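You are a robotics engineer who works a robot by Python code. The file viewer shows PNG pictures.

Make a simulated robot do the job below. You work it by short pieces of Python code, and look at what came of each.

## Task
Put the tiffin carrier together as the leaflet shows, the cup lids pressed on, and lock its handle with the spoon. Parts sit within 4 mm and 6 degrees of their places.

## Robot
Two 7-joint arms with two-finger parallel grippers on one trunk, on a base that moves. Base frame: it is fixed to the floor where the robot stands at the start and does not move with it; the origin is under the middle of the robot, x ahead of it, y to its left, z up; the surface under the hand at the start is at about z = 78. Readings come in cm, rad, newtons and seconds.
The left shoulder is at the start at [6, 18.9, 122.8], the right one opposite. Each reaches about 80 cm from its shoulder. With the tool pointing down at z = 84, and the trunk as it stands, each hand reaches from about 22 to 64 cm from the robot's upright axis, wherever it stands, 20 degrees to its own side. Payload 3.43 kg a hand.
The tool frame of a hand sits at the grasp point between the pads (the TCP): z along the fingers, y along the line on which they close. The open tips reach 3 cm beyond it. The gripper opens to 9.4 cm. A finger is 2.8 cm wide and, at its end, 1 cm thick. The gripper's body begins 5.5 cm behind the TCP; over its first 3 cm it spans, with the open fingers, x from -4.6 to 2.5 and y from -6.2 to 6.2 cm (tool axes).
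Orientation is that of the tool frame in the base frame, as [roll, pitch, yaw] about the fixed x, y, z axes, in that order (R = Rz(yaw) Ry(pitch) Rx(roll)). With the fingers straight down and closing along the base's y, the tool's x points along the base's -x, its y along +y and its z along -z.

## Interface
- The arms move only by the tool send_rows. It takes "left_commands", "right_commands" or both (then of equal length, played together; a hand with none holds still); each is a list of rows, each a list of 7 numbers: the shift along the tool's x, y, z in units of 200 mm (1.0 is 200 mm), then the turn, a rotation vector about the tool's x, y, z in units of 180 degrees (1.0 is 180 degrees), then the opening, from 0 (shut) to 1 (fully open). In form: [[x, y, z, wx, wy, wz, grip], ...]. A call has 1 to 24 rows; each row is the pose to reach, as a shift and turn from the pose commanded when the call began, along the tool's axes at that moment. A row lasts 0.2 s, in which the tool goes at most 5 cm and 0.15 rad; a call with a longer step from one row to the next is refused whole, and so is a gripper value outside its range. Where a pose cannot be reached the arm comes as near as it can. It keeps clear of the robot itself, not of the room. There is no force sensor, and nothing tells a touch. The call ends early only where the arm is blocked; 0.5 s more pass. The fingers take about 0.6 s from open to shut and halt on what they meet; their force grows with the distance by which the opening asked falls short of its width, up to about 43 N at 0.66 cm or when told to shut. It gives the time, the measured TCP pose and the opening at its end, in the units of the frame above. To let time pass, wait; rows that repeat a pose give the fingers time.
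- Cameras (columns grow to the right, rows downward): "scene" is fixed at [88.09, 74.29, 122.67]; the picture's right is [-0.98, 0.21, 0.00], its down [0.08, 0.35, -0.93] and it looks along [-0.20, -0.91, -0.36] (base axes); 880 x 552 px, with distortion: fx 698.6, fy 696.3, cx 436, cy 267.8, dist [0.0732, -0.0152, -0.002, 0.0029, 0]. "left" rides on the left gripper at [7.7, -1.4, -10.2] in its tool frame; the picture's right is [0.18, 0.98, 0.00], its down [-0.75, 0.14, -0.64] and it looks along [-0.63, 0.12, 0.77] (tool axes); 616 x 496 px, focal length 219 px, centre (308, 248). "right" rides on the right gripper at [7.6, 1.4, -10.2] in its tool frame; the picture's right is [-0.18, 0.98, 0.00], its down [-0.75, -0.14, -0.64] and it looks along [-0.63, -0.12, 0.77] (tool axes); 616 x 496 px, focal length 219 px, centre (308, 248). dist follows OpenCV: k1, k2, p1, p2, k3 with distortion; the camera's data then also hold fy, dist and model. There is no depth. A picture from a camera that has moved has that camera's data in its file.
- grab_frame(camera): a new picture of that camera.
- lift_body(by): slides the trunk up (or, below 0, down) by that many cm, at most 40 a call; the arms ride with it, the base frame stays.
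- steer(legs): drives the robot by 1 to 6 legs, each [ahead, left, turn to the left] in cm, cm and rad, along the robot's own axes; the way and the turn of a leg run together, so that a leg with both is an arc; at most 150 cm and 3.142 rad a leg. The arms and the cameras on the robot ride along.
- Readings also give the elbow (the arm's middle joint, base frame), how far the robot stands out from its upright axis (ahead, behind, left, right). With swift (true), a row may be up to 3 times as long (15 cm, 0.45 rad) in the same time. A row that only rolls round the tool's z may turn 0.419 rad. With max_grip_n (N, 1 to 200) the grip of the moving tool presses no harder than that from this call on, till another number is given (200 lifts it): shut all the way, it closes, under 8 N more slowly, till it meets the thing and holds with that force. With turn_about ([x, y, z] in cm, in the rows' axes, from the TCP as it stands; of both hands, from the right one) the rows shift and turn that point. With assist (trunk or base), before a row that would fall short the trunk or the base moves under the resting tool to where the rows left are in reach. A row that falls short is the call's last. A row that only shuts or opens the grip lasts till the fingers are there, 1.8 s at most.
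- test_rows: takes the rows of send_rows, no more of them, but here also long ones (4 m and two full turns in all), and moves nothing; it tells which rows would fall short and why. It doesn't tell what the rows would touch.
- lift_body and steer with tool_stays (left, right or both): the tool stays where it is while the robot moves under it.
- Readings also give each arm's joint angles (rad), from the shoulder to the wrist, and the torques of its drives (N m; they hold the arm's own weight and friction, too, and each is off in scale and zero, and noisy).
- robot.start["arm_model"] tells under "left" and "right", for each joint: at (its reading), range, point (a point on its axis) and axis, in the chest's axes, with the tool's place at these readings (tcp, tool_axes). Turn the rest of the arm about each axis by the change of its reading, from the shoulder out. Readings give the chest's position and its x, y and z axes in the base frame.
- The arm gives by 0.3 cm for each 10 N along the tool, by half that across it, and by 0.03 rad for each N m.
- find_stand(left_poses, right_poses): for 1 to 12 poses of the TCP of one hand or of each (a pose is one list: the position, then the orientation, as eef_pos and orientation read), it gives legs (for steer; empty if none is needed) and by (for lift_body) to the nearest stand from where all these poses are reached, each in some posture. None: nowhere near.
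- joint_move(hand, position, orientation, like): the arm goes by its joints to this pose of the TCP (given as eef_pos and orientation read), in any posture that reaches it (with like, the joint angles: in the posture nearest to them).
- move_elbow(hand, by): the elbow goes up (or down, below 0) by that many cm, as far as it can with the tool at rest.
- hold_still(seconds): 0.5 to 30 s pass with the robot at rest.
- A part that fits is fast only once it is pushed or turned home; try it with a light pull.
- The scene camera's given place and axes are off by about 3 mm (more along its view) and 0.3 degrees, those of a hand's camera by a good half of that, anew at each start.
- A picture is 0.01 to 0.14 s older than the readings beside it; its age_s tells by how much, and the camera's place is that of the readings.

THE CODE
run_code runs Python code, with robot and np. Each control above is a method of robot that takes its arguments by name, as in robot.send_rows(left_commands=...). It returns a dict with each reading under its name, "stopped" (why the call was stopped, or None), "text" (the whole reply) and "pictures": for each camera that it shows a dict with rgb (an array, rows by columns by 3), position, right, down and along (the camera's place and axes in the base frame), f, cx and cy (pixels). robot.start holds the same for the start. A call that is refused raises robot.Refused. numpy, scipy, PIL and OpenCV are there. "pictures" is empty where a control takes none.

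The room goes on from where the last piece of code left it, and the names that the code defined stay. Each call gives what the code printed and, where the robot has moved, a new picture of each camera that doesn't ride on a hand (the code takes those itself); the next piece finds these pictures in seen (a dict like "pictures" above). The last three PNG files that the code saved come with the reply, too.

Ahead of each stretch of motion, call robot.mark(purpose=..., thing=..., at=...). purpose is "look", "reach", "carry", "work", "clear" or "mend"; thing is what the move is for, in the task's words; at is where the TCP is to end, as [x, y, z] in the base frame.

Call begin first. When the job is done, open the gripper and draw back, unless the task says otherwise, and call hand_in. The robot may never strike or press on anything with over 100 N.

Request:
begin()

```text
The code runs in /workdir/runs/start0.
time_s: 0.0
left_eef_pos: [45.87, 17.72, 107.65]
left_orientation: [3.14, -0.001, -3.141]
left_finger_gap: 9.38
left_joint angles: [-0.026, 0.504, 0.147, 1.817, 0.0, 0.672, 0.026]
left_joint torques: [-0.45, -12.85, -8.45, -5.03, -0.08, 0.03, -0.04]
left_elbow: [26.15, 18.5, 147.42]
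right_eef_pos: [39.71, -50.47, 98.73]
right_orientation: [3.141, -0.002, -3.141]
right_finger_gap: 9.4
right_joint angles: [0.75, 0.78, 0.284, 1.421, 0.0, 0.656, -0.752]
right_joint torques: [-0.62, -14.09, -9.35, -3.8, 0.17, 0.12, 0.12]
right_elbow: [25.52, -37.27, 138.85]
trunk travel left (down, up): [-80.0, 19.0]
robot x, y, heading: [-0.15, -0.1, 0.001]
stands out: [50.4, 23.0, 25.5, 56.6]
chest position: [0.3, -0.21, 122.65]
chest axes: [[1.0, 0.0, -0.0018], [0.0, 1.0, 0.001], [0.0018, -0.001, 1.0]]
at 0 s; pictures: scene
```

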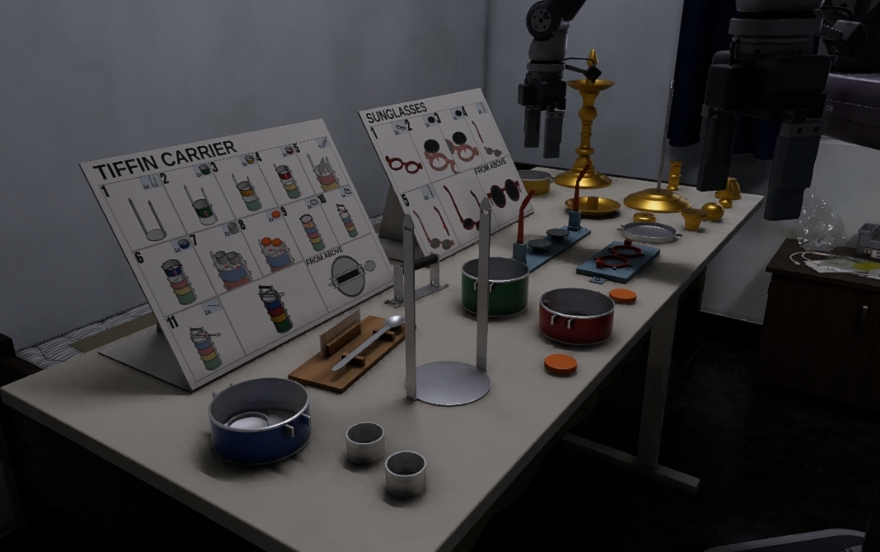

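```python
from PIL import Image
import cv2, json
print(robot.start.keys())
print(robot.start['arm_model'])
P={}
for c in ['scene','left','right']:
    r=robot.grab_frame(camera=c)
    p=r['pictures'][c]; P[c]=p
    print(c,{k:v for k,v in p.items() if k!='rgb'})
    Image.fromarray(p['rgb']).save(f'{c}0.png')
im=Image.fromarray(P['scene']['rgb']).crop((70,105,410,400)).resize((1530,1328),Image.LANCZOS); im.save('leaf.png')
Image.fromarray(P['left']['rgb']).resize((1232,992),Image.LANCZOS).save('l.png')
Image.fromarray(P['right']['rgb']).resize((1232,992),Image.LANCZOS).save('r.png')
```

```text
dict_keys(['stopped', 'text', 'time_s', 'left_eef_pos', 'left_orientation', 'left_finger_gap', 'left_joint angles', 'left_joint torques', 'left_elbow', 'right_eef_pos', 'right_orientation', 'right_finger_gap', 'right_joint angles', 'right_joint torques', 'right_elbow', 'trunk travel left (down, up)', 'robot x, y, heading', 'stands out', 'chest position', 'chest axes', 'pictures', 'arm_model'])
{'left': {'at': [-0.02583, 0.5044, 0.14713, 1.81689, -0.00017, 0.67248, 0.02583], 'range': [[-2.25147, 2.25147], [-0.31416, 2.70526], [-0.45379, 1.65806], [0.03491, 2.56563], [-2.86234, 2.86234], [-2.00713, 0.95993], [-3.00197, 3.00197]], 'point': [[5.8, 19.0, -9.97], [5.78, 19.01, 0.03], [13.43, 18.83, 13.94], [25.79, 18.52, 24.49], [33.9, 18.3, 19.89], [45.39, 17.99, 5.53], [45.41, 17.99, -1.47]], 'axis': [[-0.0018, 0.001, 1.0], [0.0257, 0.9997, -0.001], [0.0257, 0.9997, -0.001], [0.0257, 0.9997, -0.001], [-0.6245, 0.0168, 0.7808], [0.0258, 0.9997, -0.0009], [-0.0024, 0.001, 1.0]], 'slides': [False, False, False, False, False, False, False], 'tcp': [45.44, 17.97, -14.97], 'tool_axes': [[-1.0, 0.0, -0.0024], [0.0, 1.0, -0.001], [0.0024, -0.001, -1.0]]}, 'right': {'at': [0.75136, 0.78034, 0.28519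, 1.42, 0.0007, 0.65537, -0.75189], 'range': [[-2.25147, 2.25147], [-0.31416, 2.70526], [-0.45379, 1.65806], [0.03491, 2.56563], [-2.86234, 2.86234], [-2.00713, 0.95993], [-3.00197, 3.00197]], 'point': [[5.8, -18.77, -9.93], [5.78, -18.76, 0.07], [13.92, -26.37, 11.37], [25.3, -36.99, 16.06], [31.17, -42.48, 11.33], [39.4, -50.15, -3.22], [39.41, -50.16, -10.22]], 'axis': [[0.0018, -0.001, -1.0], [0.6826, 0.7308, 0.0005], [0.6826, 0.7308, 0.0005], [0.6826, 0.7308, 0.0005], [0.4472, -0.4172, -0.7912], [0.683, 0.7304, 0.0009], [0.0026, -0.0012, -1.0]], 'slides': [False, False, False, False, False, False, False], 'tcp': [39.45, -50.18, -23.72], 'tool_axes': [[-1.0, 0.0, -0.0026], [0.0, 1.0, -0.0012], [0.0026, -0.0012, -1.0]]}}
scene {'position': array([ 88.09,  74.29, 122.67]), 'right': array([-0.9766,  0.2149,  0.    ]), 'down': array([ 0.0768,  0.3491, -0.9339]), 'along': array([-0.2007, -0.9121, -0.3574]), 'f': 698.6, 'cx': 436.0, 'cy': 267.8, 'fy': 696.3, 'dist': array([ 0.0732, -0.0152, -0.002 ,  0.0029,  0.    ]), 'model': 'radial', 'age_s': 0.031}
left {'position': array([ 38.22,  16.05, 117.71]), 'right': array([-0.1837,  0.983 ,  0.0015]), 'down': array([0.7548, 0.14  , 0.6409]), 'along': array([ 0.6297,  0.1188, -0.7676]), 'f': 219.3, 'cx': 308.0, 'cy': 248.0, 'age_s': 0.031}
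right {'position': array([ 32.2 , -48.99, 108.95]), 'right': array([ 1.849e-01,  9.827e-01, -8.000e-04]), 'down': array([ 0.7542, -0.1414,  0.6411]), 'along': array([ 0.63  , -0.1192, -0.7674]), 'f': 219.3, 'cx': 308.0, 'cy': 248.0, 'age_s': 0.019}
at 0 s; pictures: leaf.png, l.png, r.png
```

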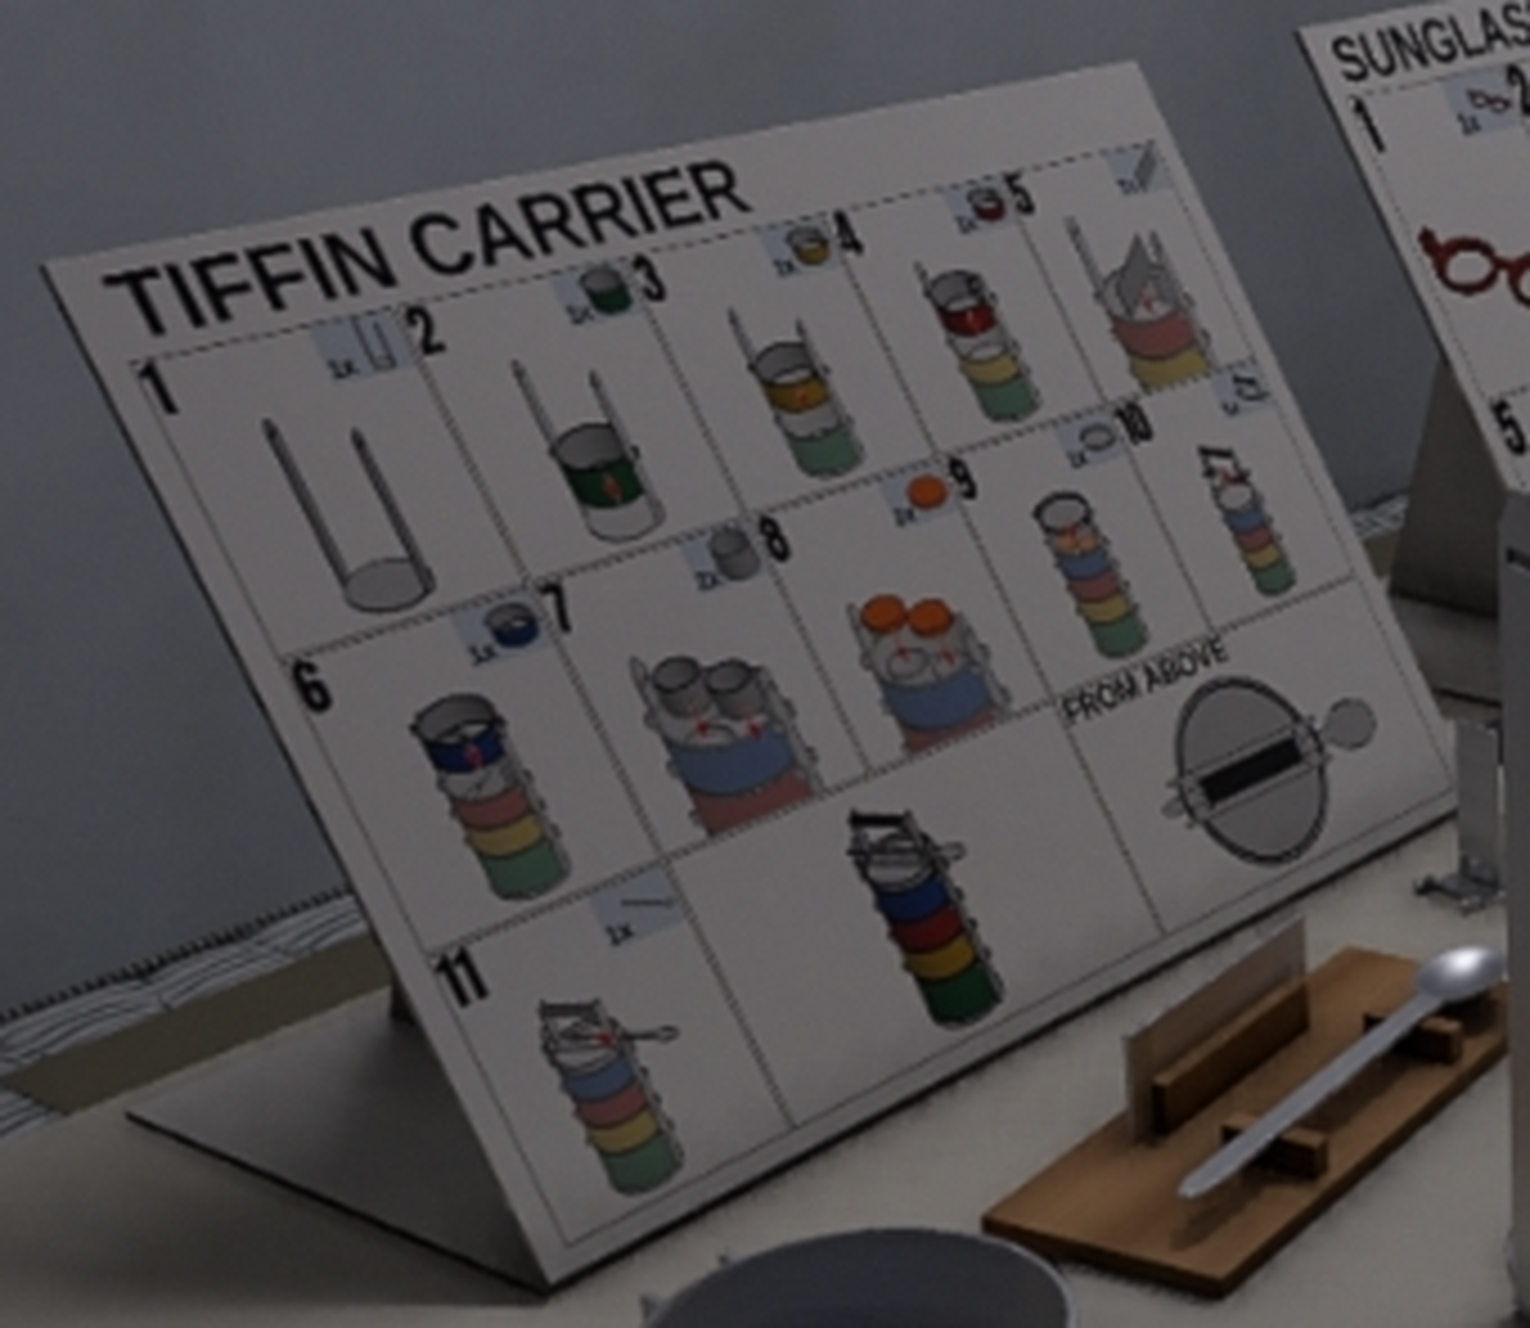

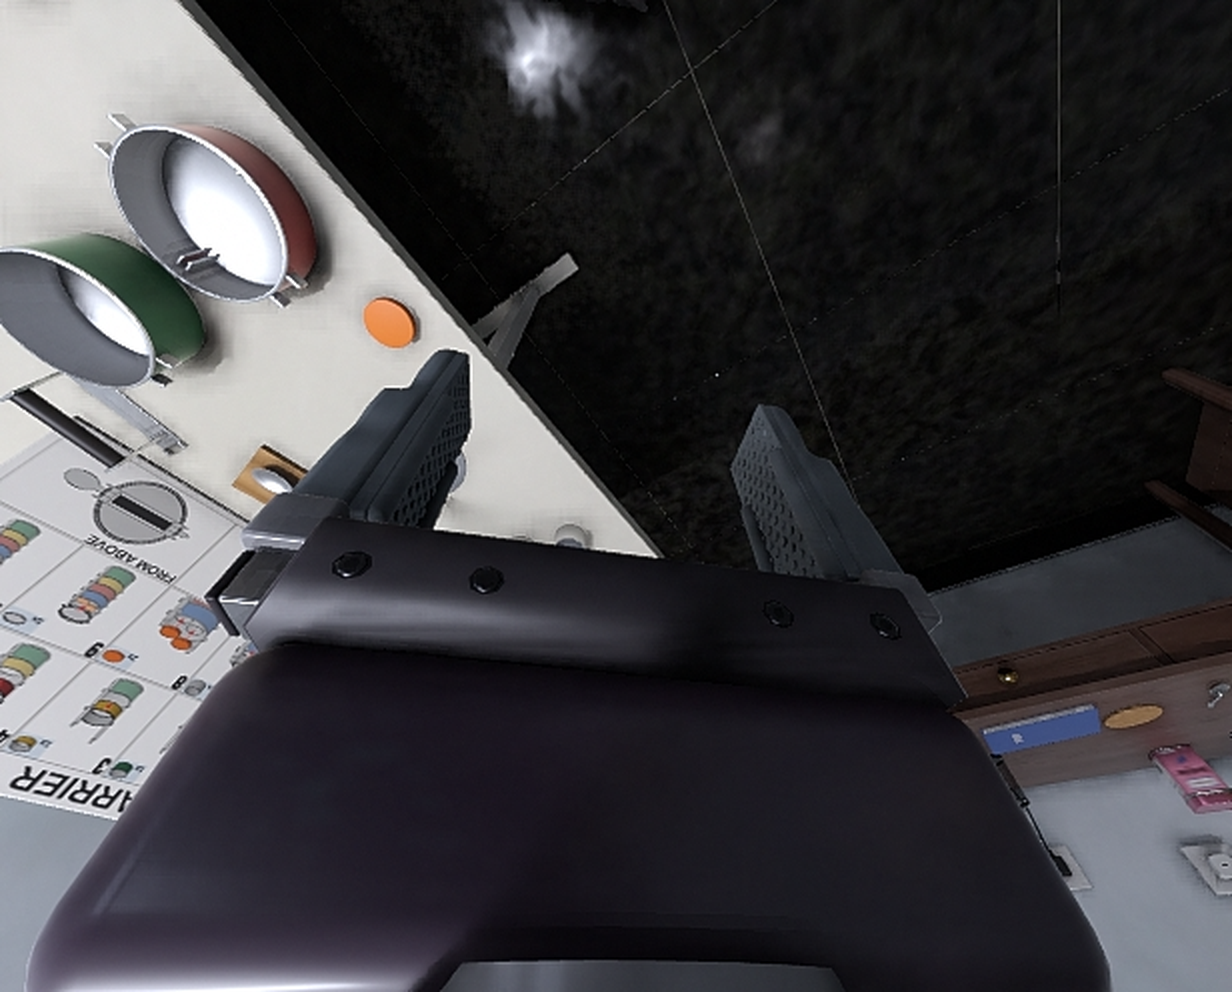

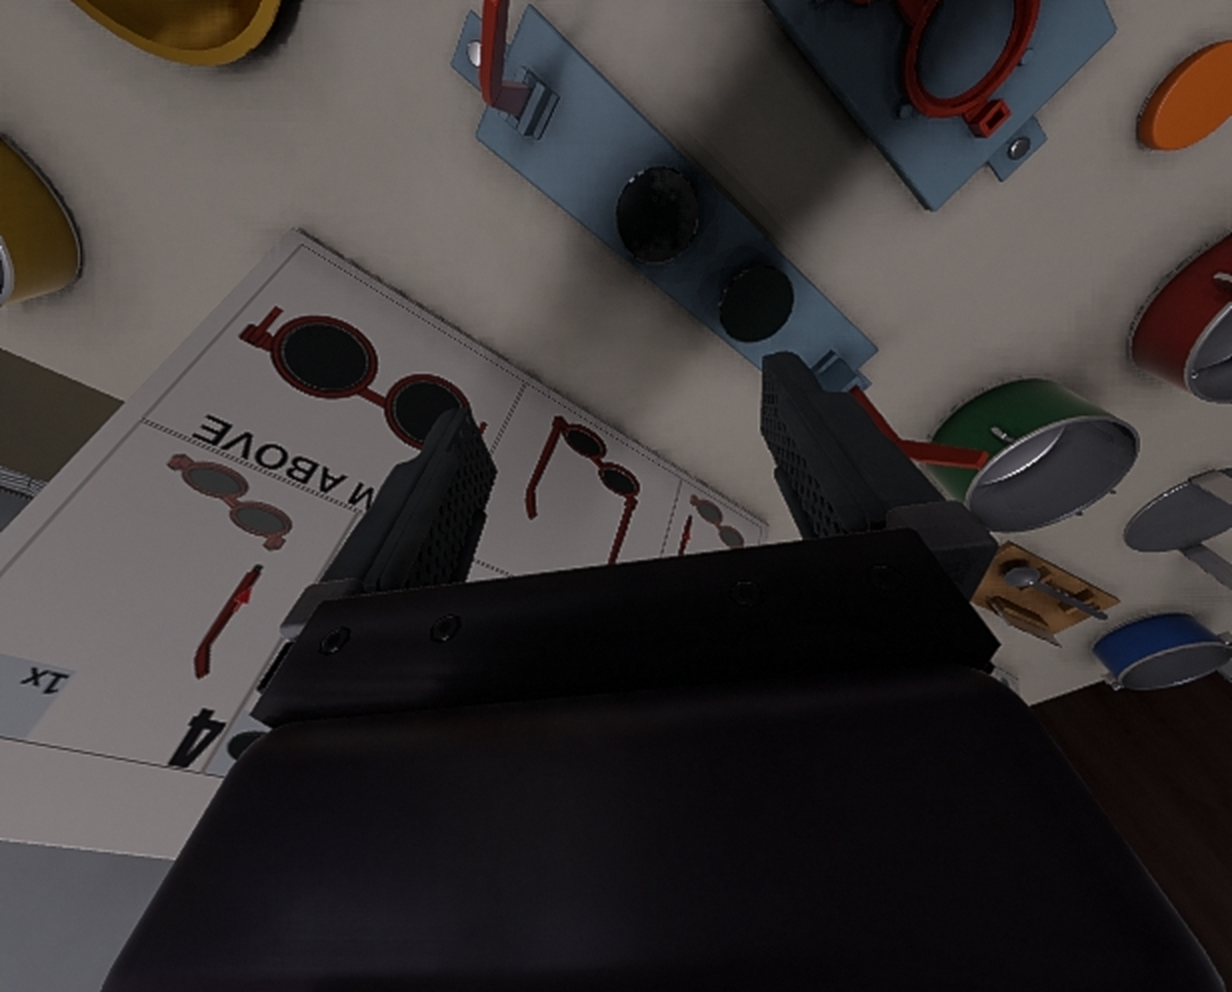

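```python
from scipy.spatial.transform import Rotation as Rot
from PIL import ImageDraw
def K_(p): return np.array([[p['f'],0,p['cx']],[0,p.get('fy',p['f']),p['cy']],[0,0,1.]])
def D_(p): return np.array(p.get('dist',np.zeros(5)),float)
def Rc_(p):
    M=np.array([p['right'],p['down'],p['along']],float)
    u,s,vt=np.linalg.svd(M); return u@vt
def ray(p,u,v):
    x=cv2.undistortPoints(np.array([[[u,v]]],float),K_(p),D_(p))[0,0]
    d=Rc_(p).T@np.array([x[0],x[1],1.]); return d/np.linalg.norm(d)
def onz(p,u,v,z):
    d=ray(p,u,v); o=np.array(p['position']); return o+d*(z-o[2])/d[2]
def proj(p,X):
    X=np.atleast_2d(np.array(X,float)); Y=(X-np.array(p['position']))@Rc_(p).T
    return cv2.projectPoints(Y,np.zeros(3),np.zeros(3),K_(p),D_(p))[0][:,0,:]
def tri(obs):
    A=np.zeros((3,3));b=np.zeros(3)
    for p,u,v in obs:
        d=ray(p,u,v); M=np.eye(3)-np.outer(d,d); A+=M; b+=M@np.array(p['position'])
    X=np.linalg.solve(A,b)
    return X,[ (proj(p,X)[0]-[u,v]).round(1) for p,u,v in obs]
def crop(p,box,s,name,gamma=1.0,pts=None,grid=10):
    a=p['rgb'] if isinstance(p,dict) else p
    a=(255*(a/255.)**gamma).astype(np.uint8)
    x0,y0,x1,y1=box
    im=Image.fromarray(a).crop(box).resize((int((x1-x0)*s),int((y1-y0)*s)),Image.BICUBIC)
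    d=ImageDraw.Draw(im)
    if grid:
        for x in range((x0//grid+1)*grid,x1,grid):
            X=(x-x0+.5)*s; d.line([(X,0),(X,8)],fill=(255,255,0)); d.text((X+2,8),str(x),fill=(255,255,0))
        for y in range((y0//grid+1)*grid,y1,grid):
            Y=(y-y0+.5)*s; d.line([(0,Y),(8,Y)],fill=(255,255,0)); d.text((10,Y-4),str(y),fill=(255,255,0))
    if pts is not None:
        for q in pts:
            X=(q[0]-x0+.5)*s;Y=(q[1]-y0+.5)*s; d.ellipse([X-1.2,Y-1.2,X+1.2,Y+1.2],fill=(0,255,0))
    im.save(name); return im
S=P['scene']
# rectify leaflet
src=np.float32([[80,163.5],[322.5,118.5],[394,283],[192,390]])
W,H=1600,1100
M=cv2.getPerspectiveTransform(src,np.float32([[0,0],[W,0],[W,H],[0,H]]))
a=cv2.warpPerspective(S['rgb'],M,(W,H),flags=cv2.INTER_CUBIC)
Image.fromarray(np.clip(a*1.8,0,255).astype(np.uint8)).save('leaf.png')
crop(S,(190,180,510,520),4.5,'a.png',0.65,grid=20)
crop(S,(440,130,780,400),4.5,'b.png',0.65,grid=20)
```

```text
at 0 s; pictures: leaf.png, a.png, b.png
```

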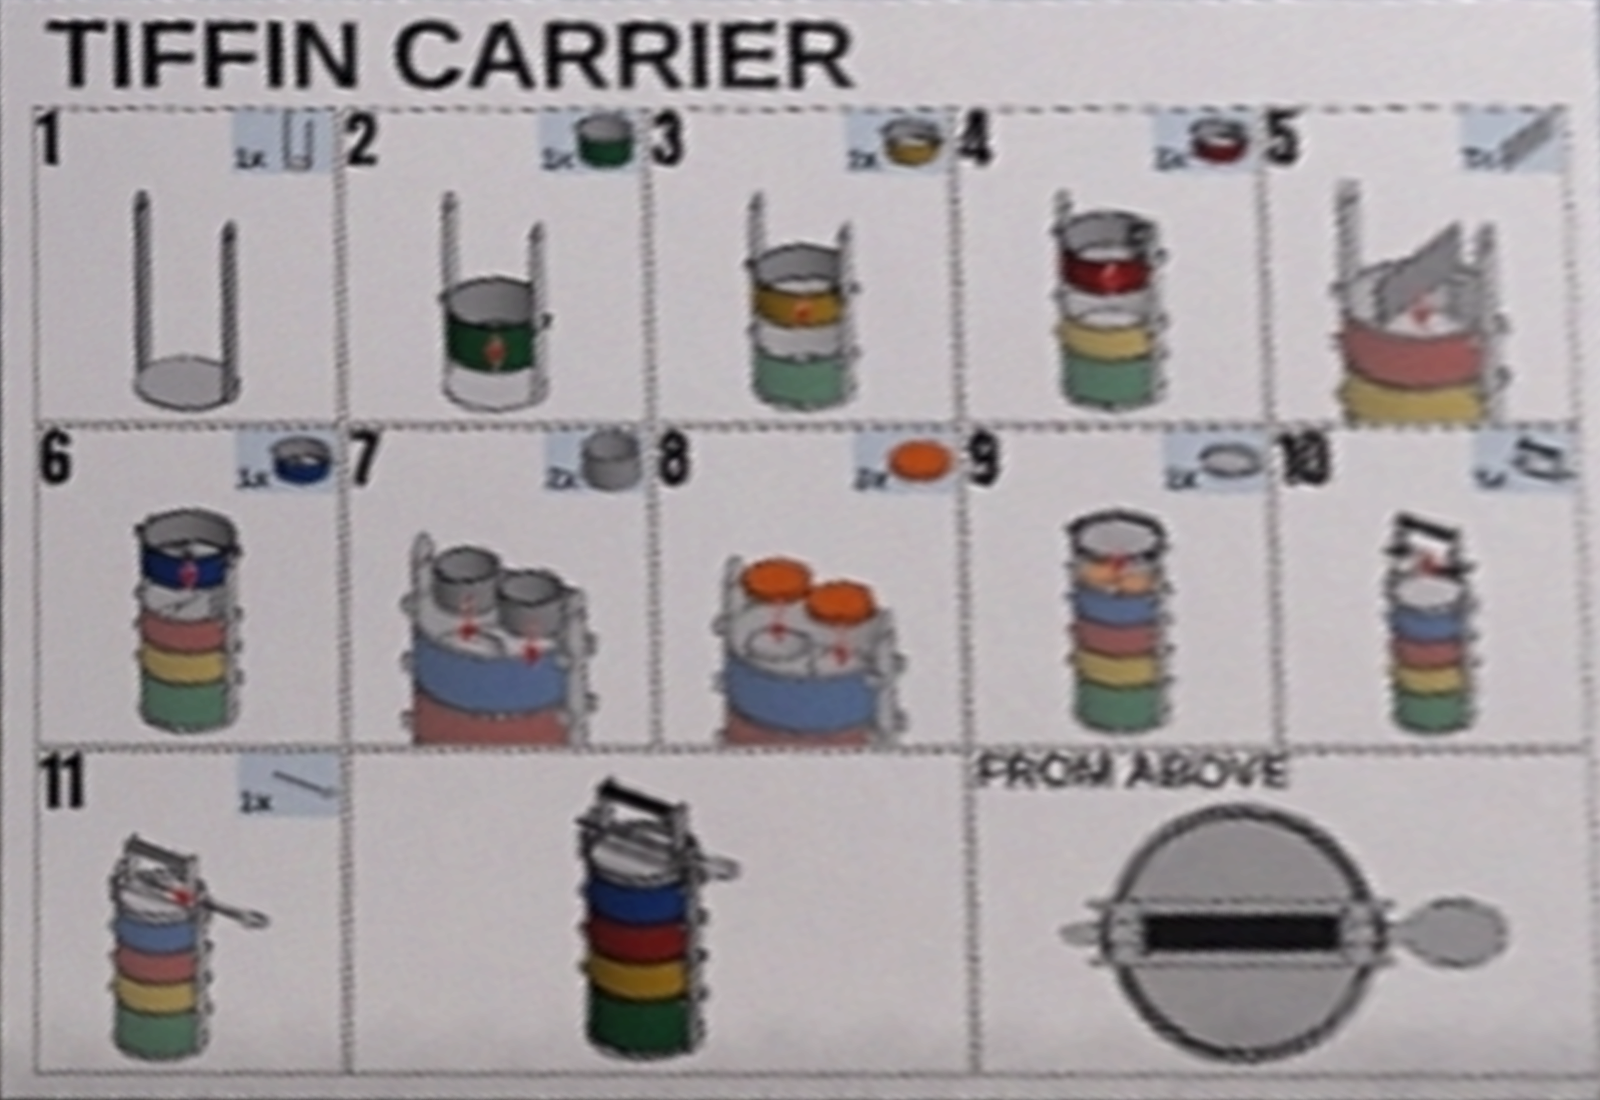

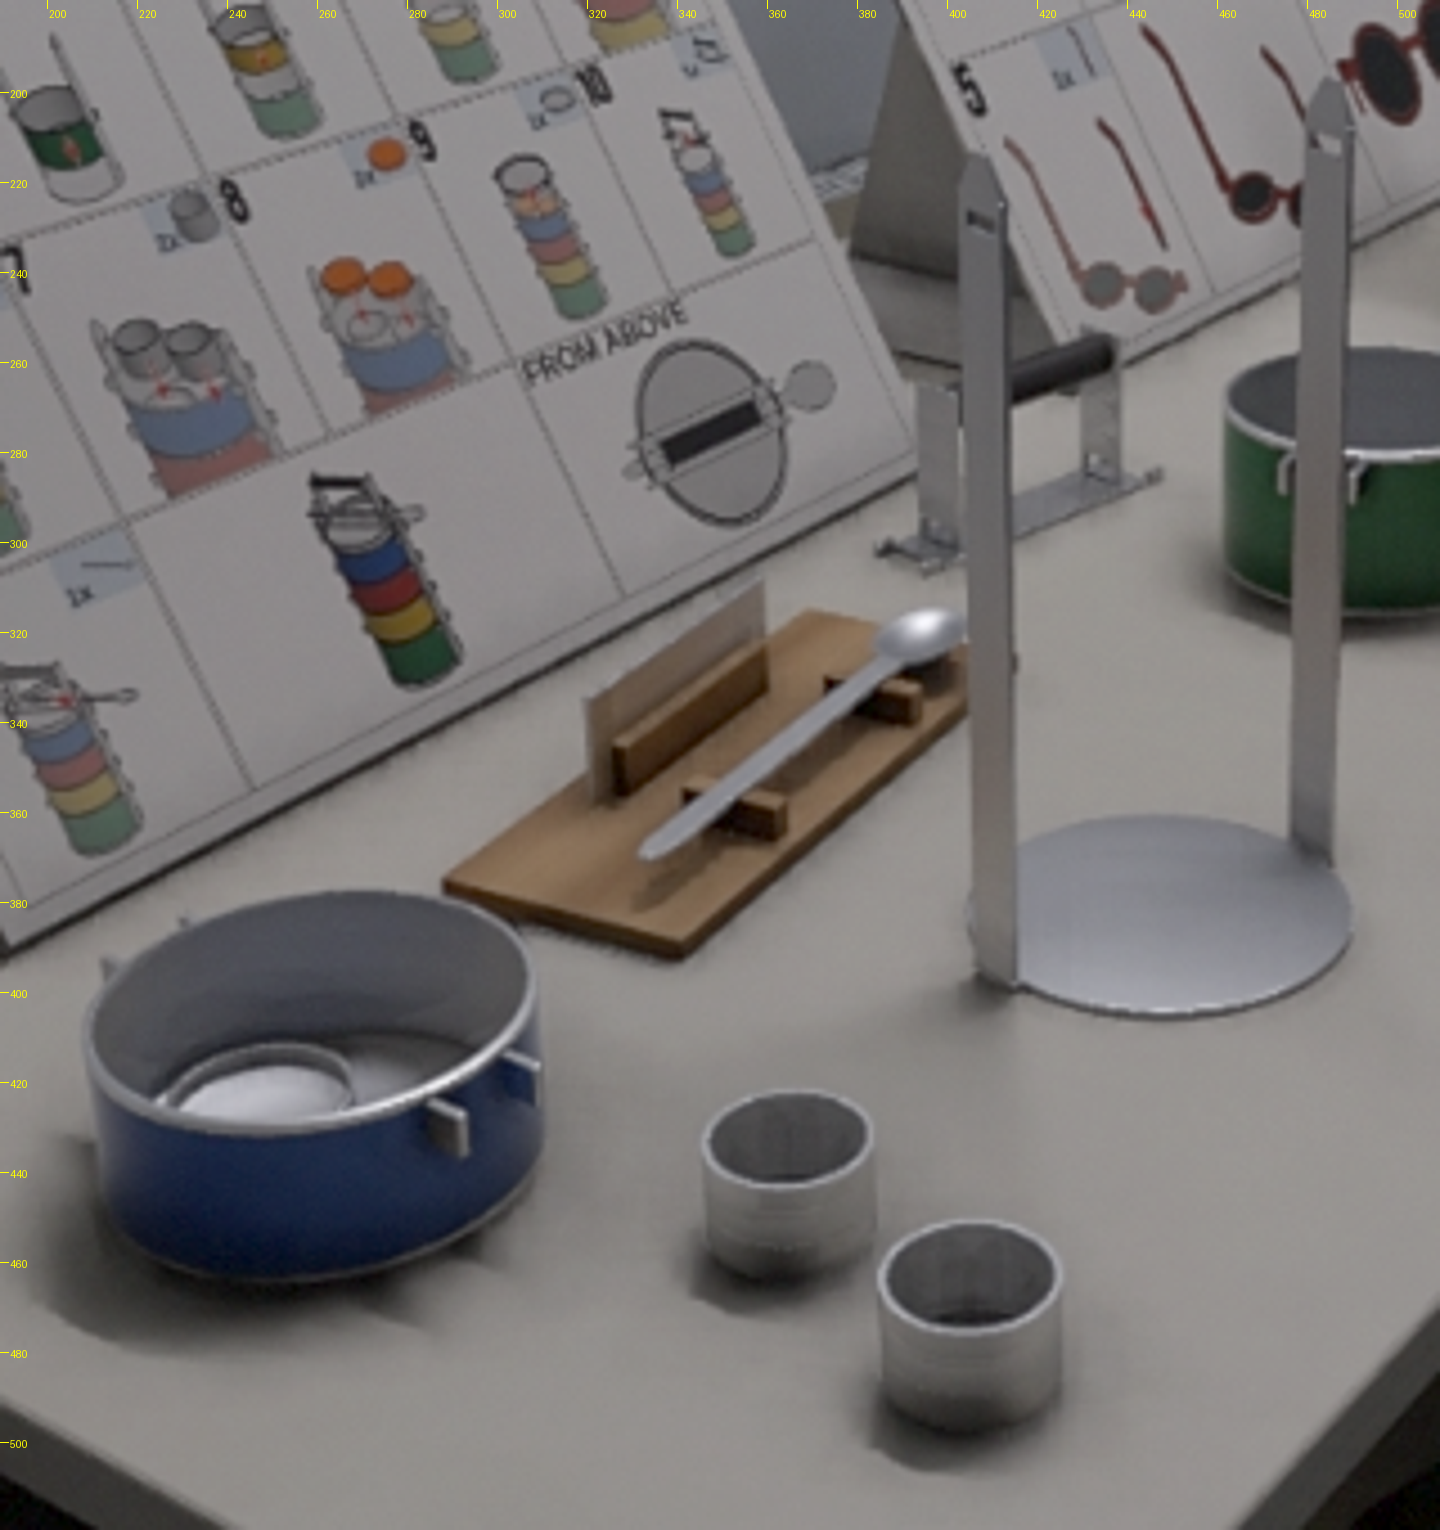

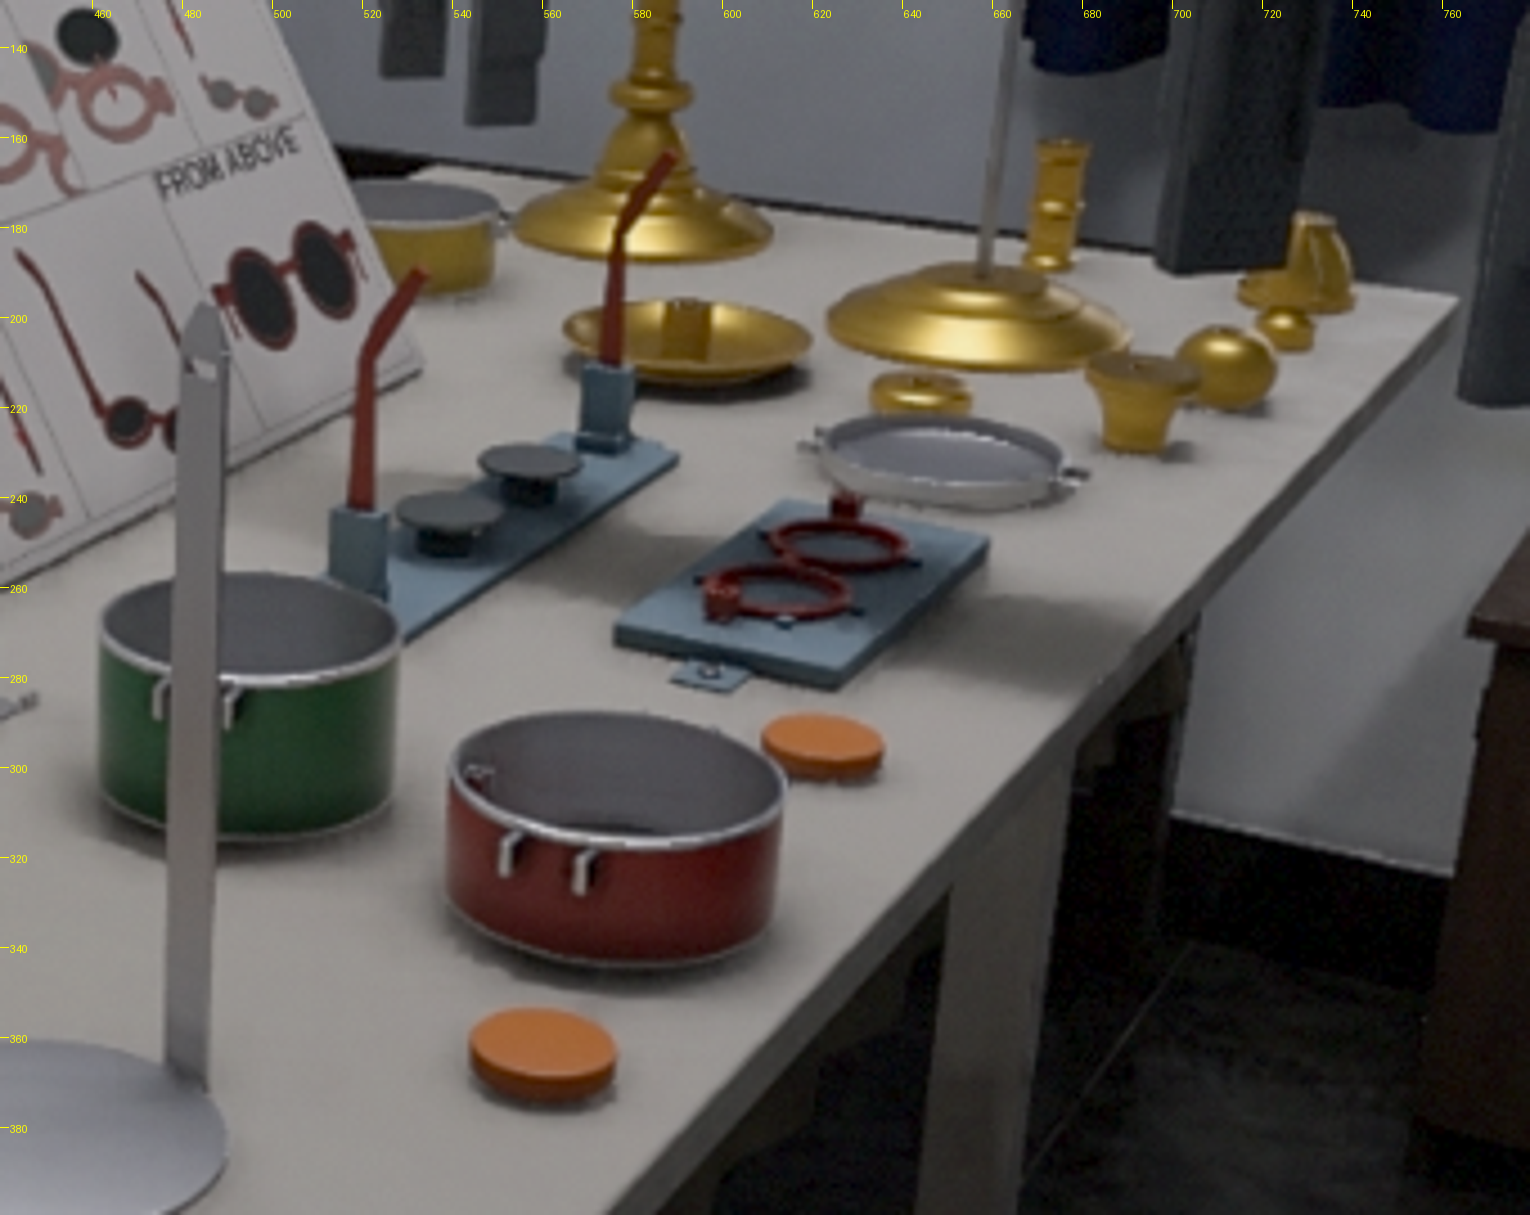

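```python
np.set_printoptions(precision=2,suppress=True,linewidth=150)
L0=P['left'];R0=P['right']
pts={'tabcornerNear':(443,551),'edge':(763,196),'edge2':(574,400),'farL':(1,387),'frame':(447,382.5),'post1':(410,398),'post2':(481,370),'blueBase':(261,440),'cup1':(366,455),'cup2':(405,487),'lid1':(560,365),'lid2':(622,297),'red':(575,328),'green':(495,301),'yellow':(530,189),'toplid':(649,236),'handleA':(390,304),'handleB':(440,287),'board1':(288,377),'board2':(340,392),'board3':(369,316),'leafA':(192,390),'leafB':(394,284),'sunB':(534,212),'lamp':(583,181),'lamp2':(657,203),'dish':(592,210)}
for k,(u,v) in pts.items(): print(k,onz(S,u,v,78))
print(tri([(S,560,361),(L0,389/2,322/2)]))
crop(L0,(0,30,260,290),5.5,'a.png',grid=20)
crop(R0,(440,0,616,360),4,'b.png',0.6,grid=20)
```

```text
tabcornerNear [77.2  27.46 78.  ]
edge [-23.33 -69.7   78.  ]
edge2 [56.48  7.02 78.  ]
farL [123.51 -11.18  78.  ]
frame [70.32 -0.11 78.  ]
post1 [75.49  2.48 78.  ]
post2 [65.3  -2.26 78.  ]
blueBase [92.78  7.36 78.  ]
cup1 [82.03 12.53 78.  ]
cup2 [78.93 18.46 78.  ]
lid1 [54.86 -1.38 78.  ]
lid2 [ 36.75 -20.43  78.  ]
red [ 48.57 -11.34  78.  ]
green [ 57.04 -23.22  78.  ]
yellow [ 27.82 -89.16  78.  ]
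toplid [ 17.38 -47.96  78.  ]
handleA [ 73.53 -25.62  78.  ]
handleB [ 64.29 -30.77  78.  ]
board1 [89.67 -5.8  78.  ]
board2 [83.57 -0.72 78.  ]
board3 [ 77.33 -21.86  78.  ]
leafA [101.1   -5.19  78.  ]
leafB [ 71.58 -33.73  78.  ]
sunB [ 33.87 -69.41  78.  ]
lamp [ 11.55 -93.89  78.  ]
lamp2 [  3.63 -69.97  78.  ]
dish [ 20.6  -67.98  78.  ]
(array([54.75, -1.24, 78.47]), [array([1.5, 1.2]), array([-1.,  1.])])
at 0 s; pictures: a.png, b.png
```

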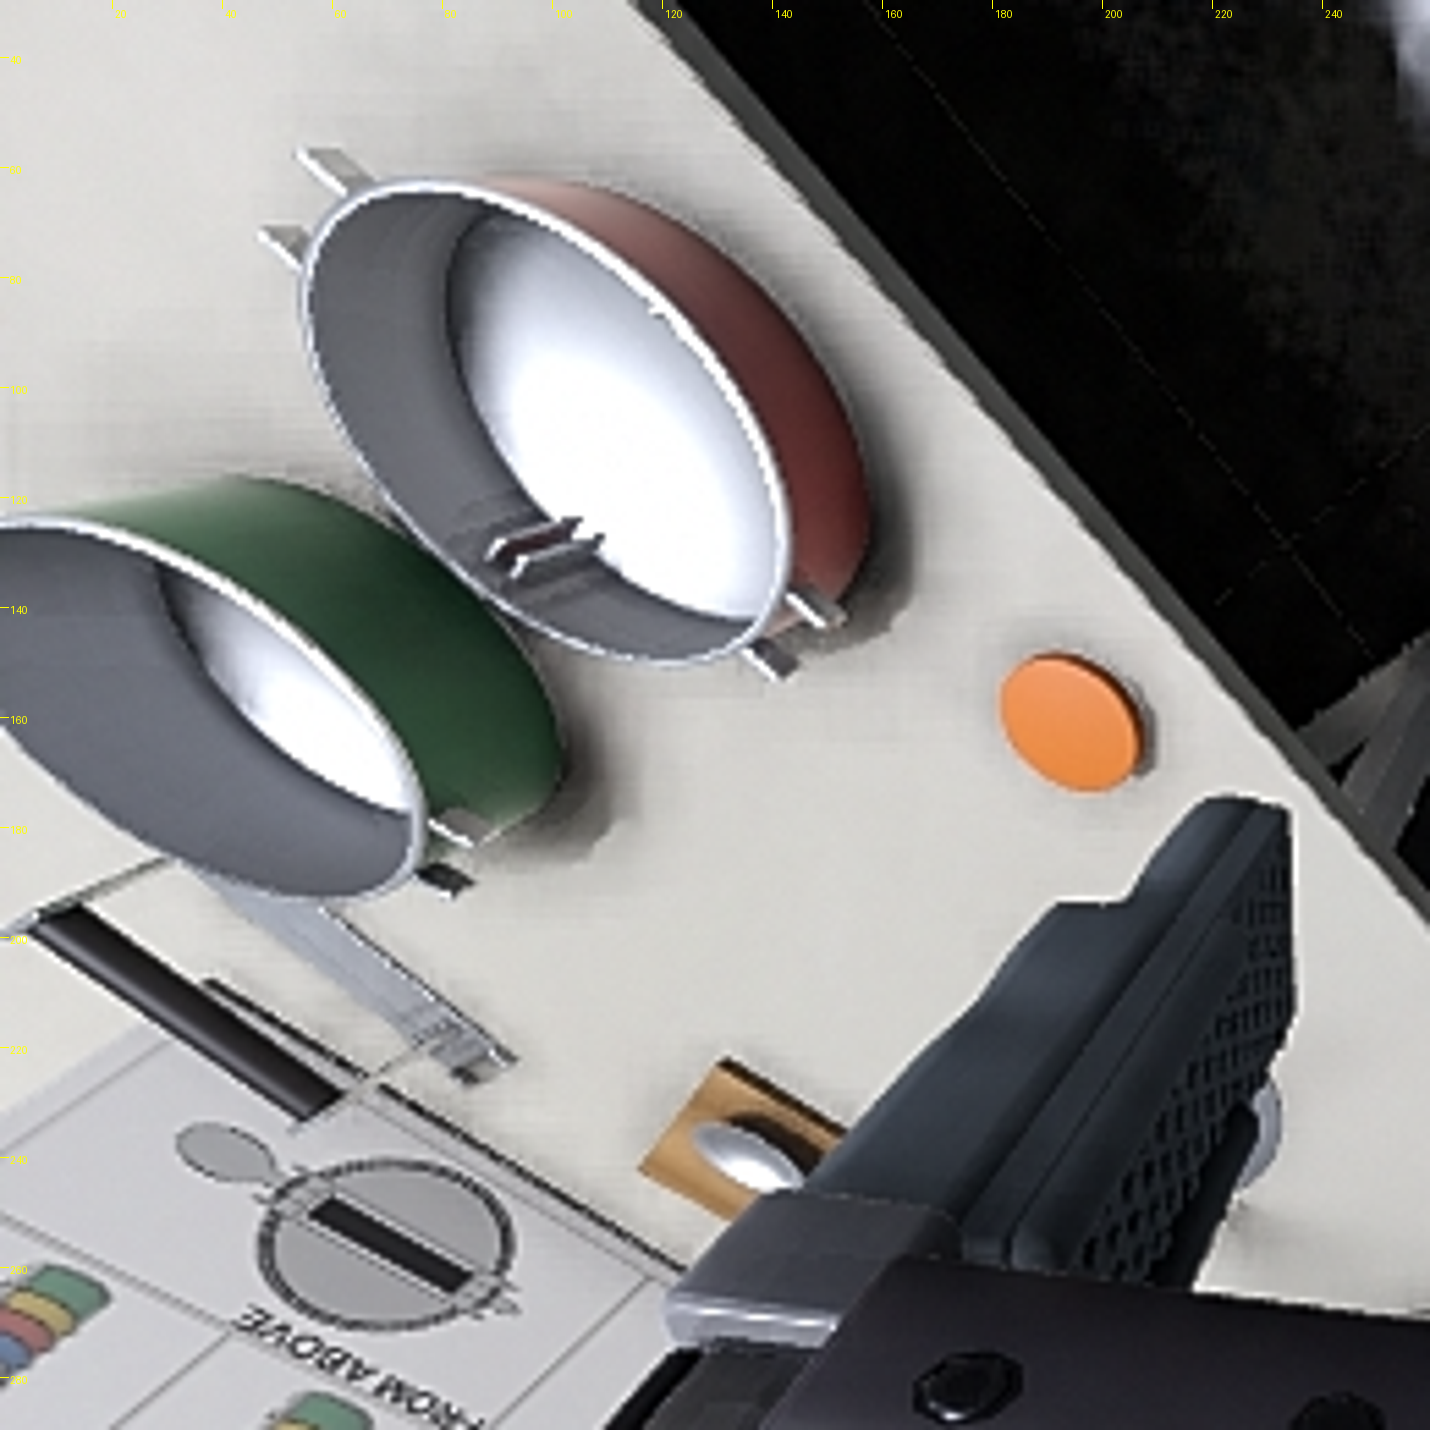

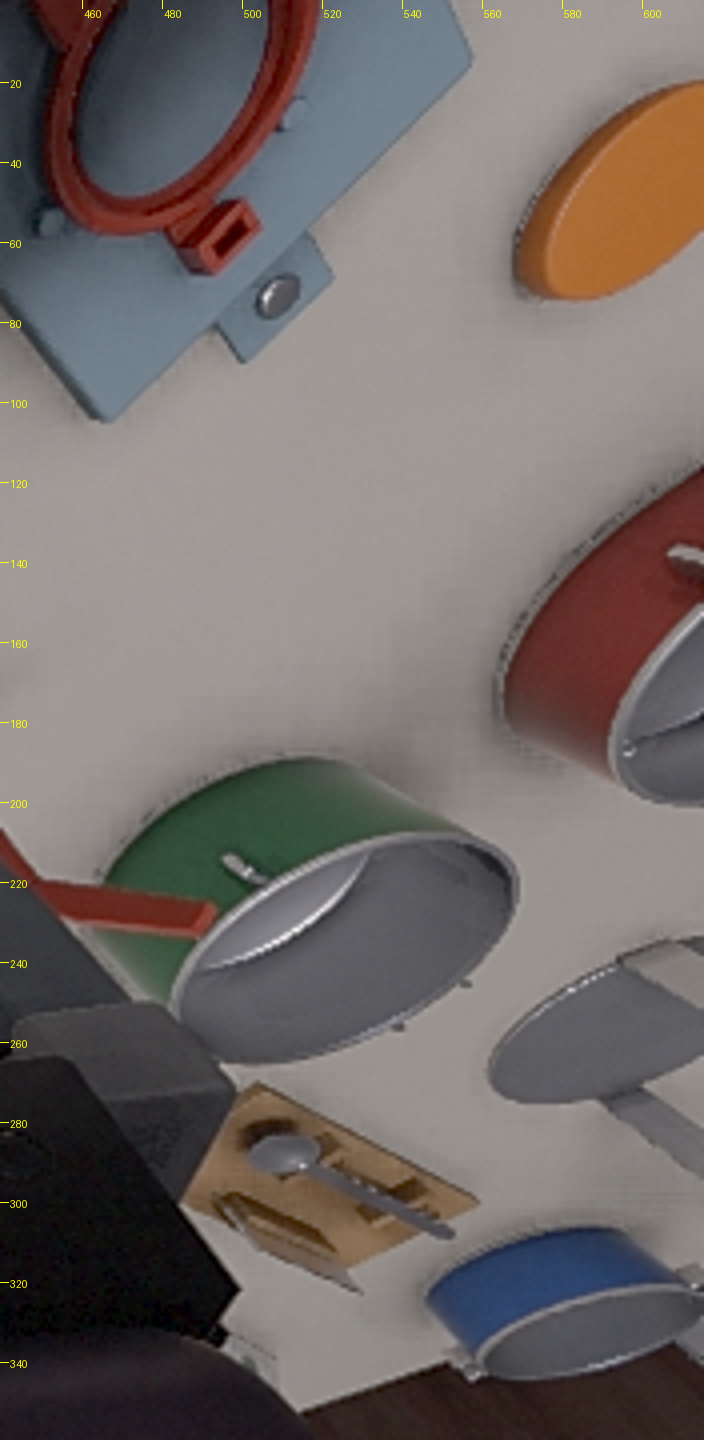

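```python
crop(S,(380,190,500,320),11,'a.png',0.7)
crop(S,(395,340,505,415),12,'b.png',0.7,grid=5)
crop(S,(480,0,880,240),3.8,'c.png',0.4,grid=20)
def nt(X): X=np.array(X); return np.array([0.695*X[0]-0.719*X[1],0.719*X[0]+0.695*X[1]])
for uv in [(697,488),(650,476),(565,441)]: X=onz(S,*uv,0); print(X,nt(X))
X=onz(L0,288,132,3); print(X,nt(X))
```

```text
[-13.13 -62.82   0.  ] [ 36.05 -53.1 ]
[ -3.48 -69.82   0.  ] [ 47.78 -51.03]
[ 12.91 -89.69   0.  ] [ 73.46 -53.05]
[63.85 11.4   3.  ] [36.18 53.83]
at 0 s; pictures: a.png, b.png, c.png
```

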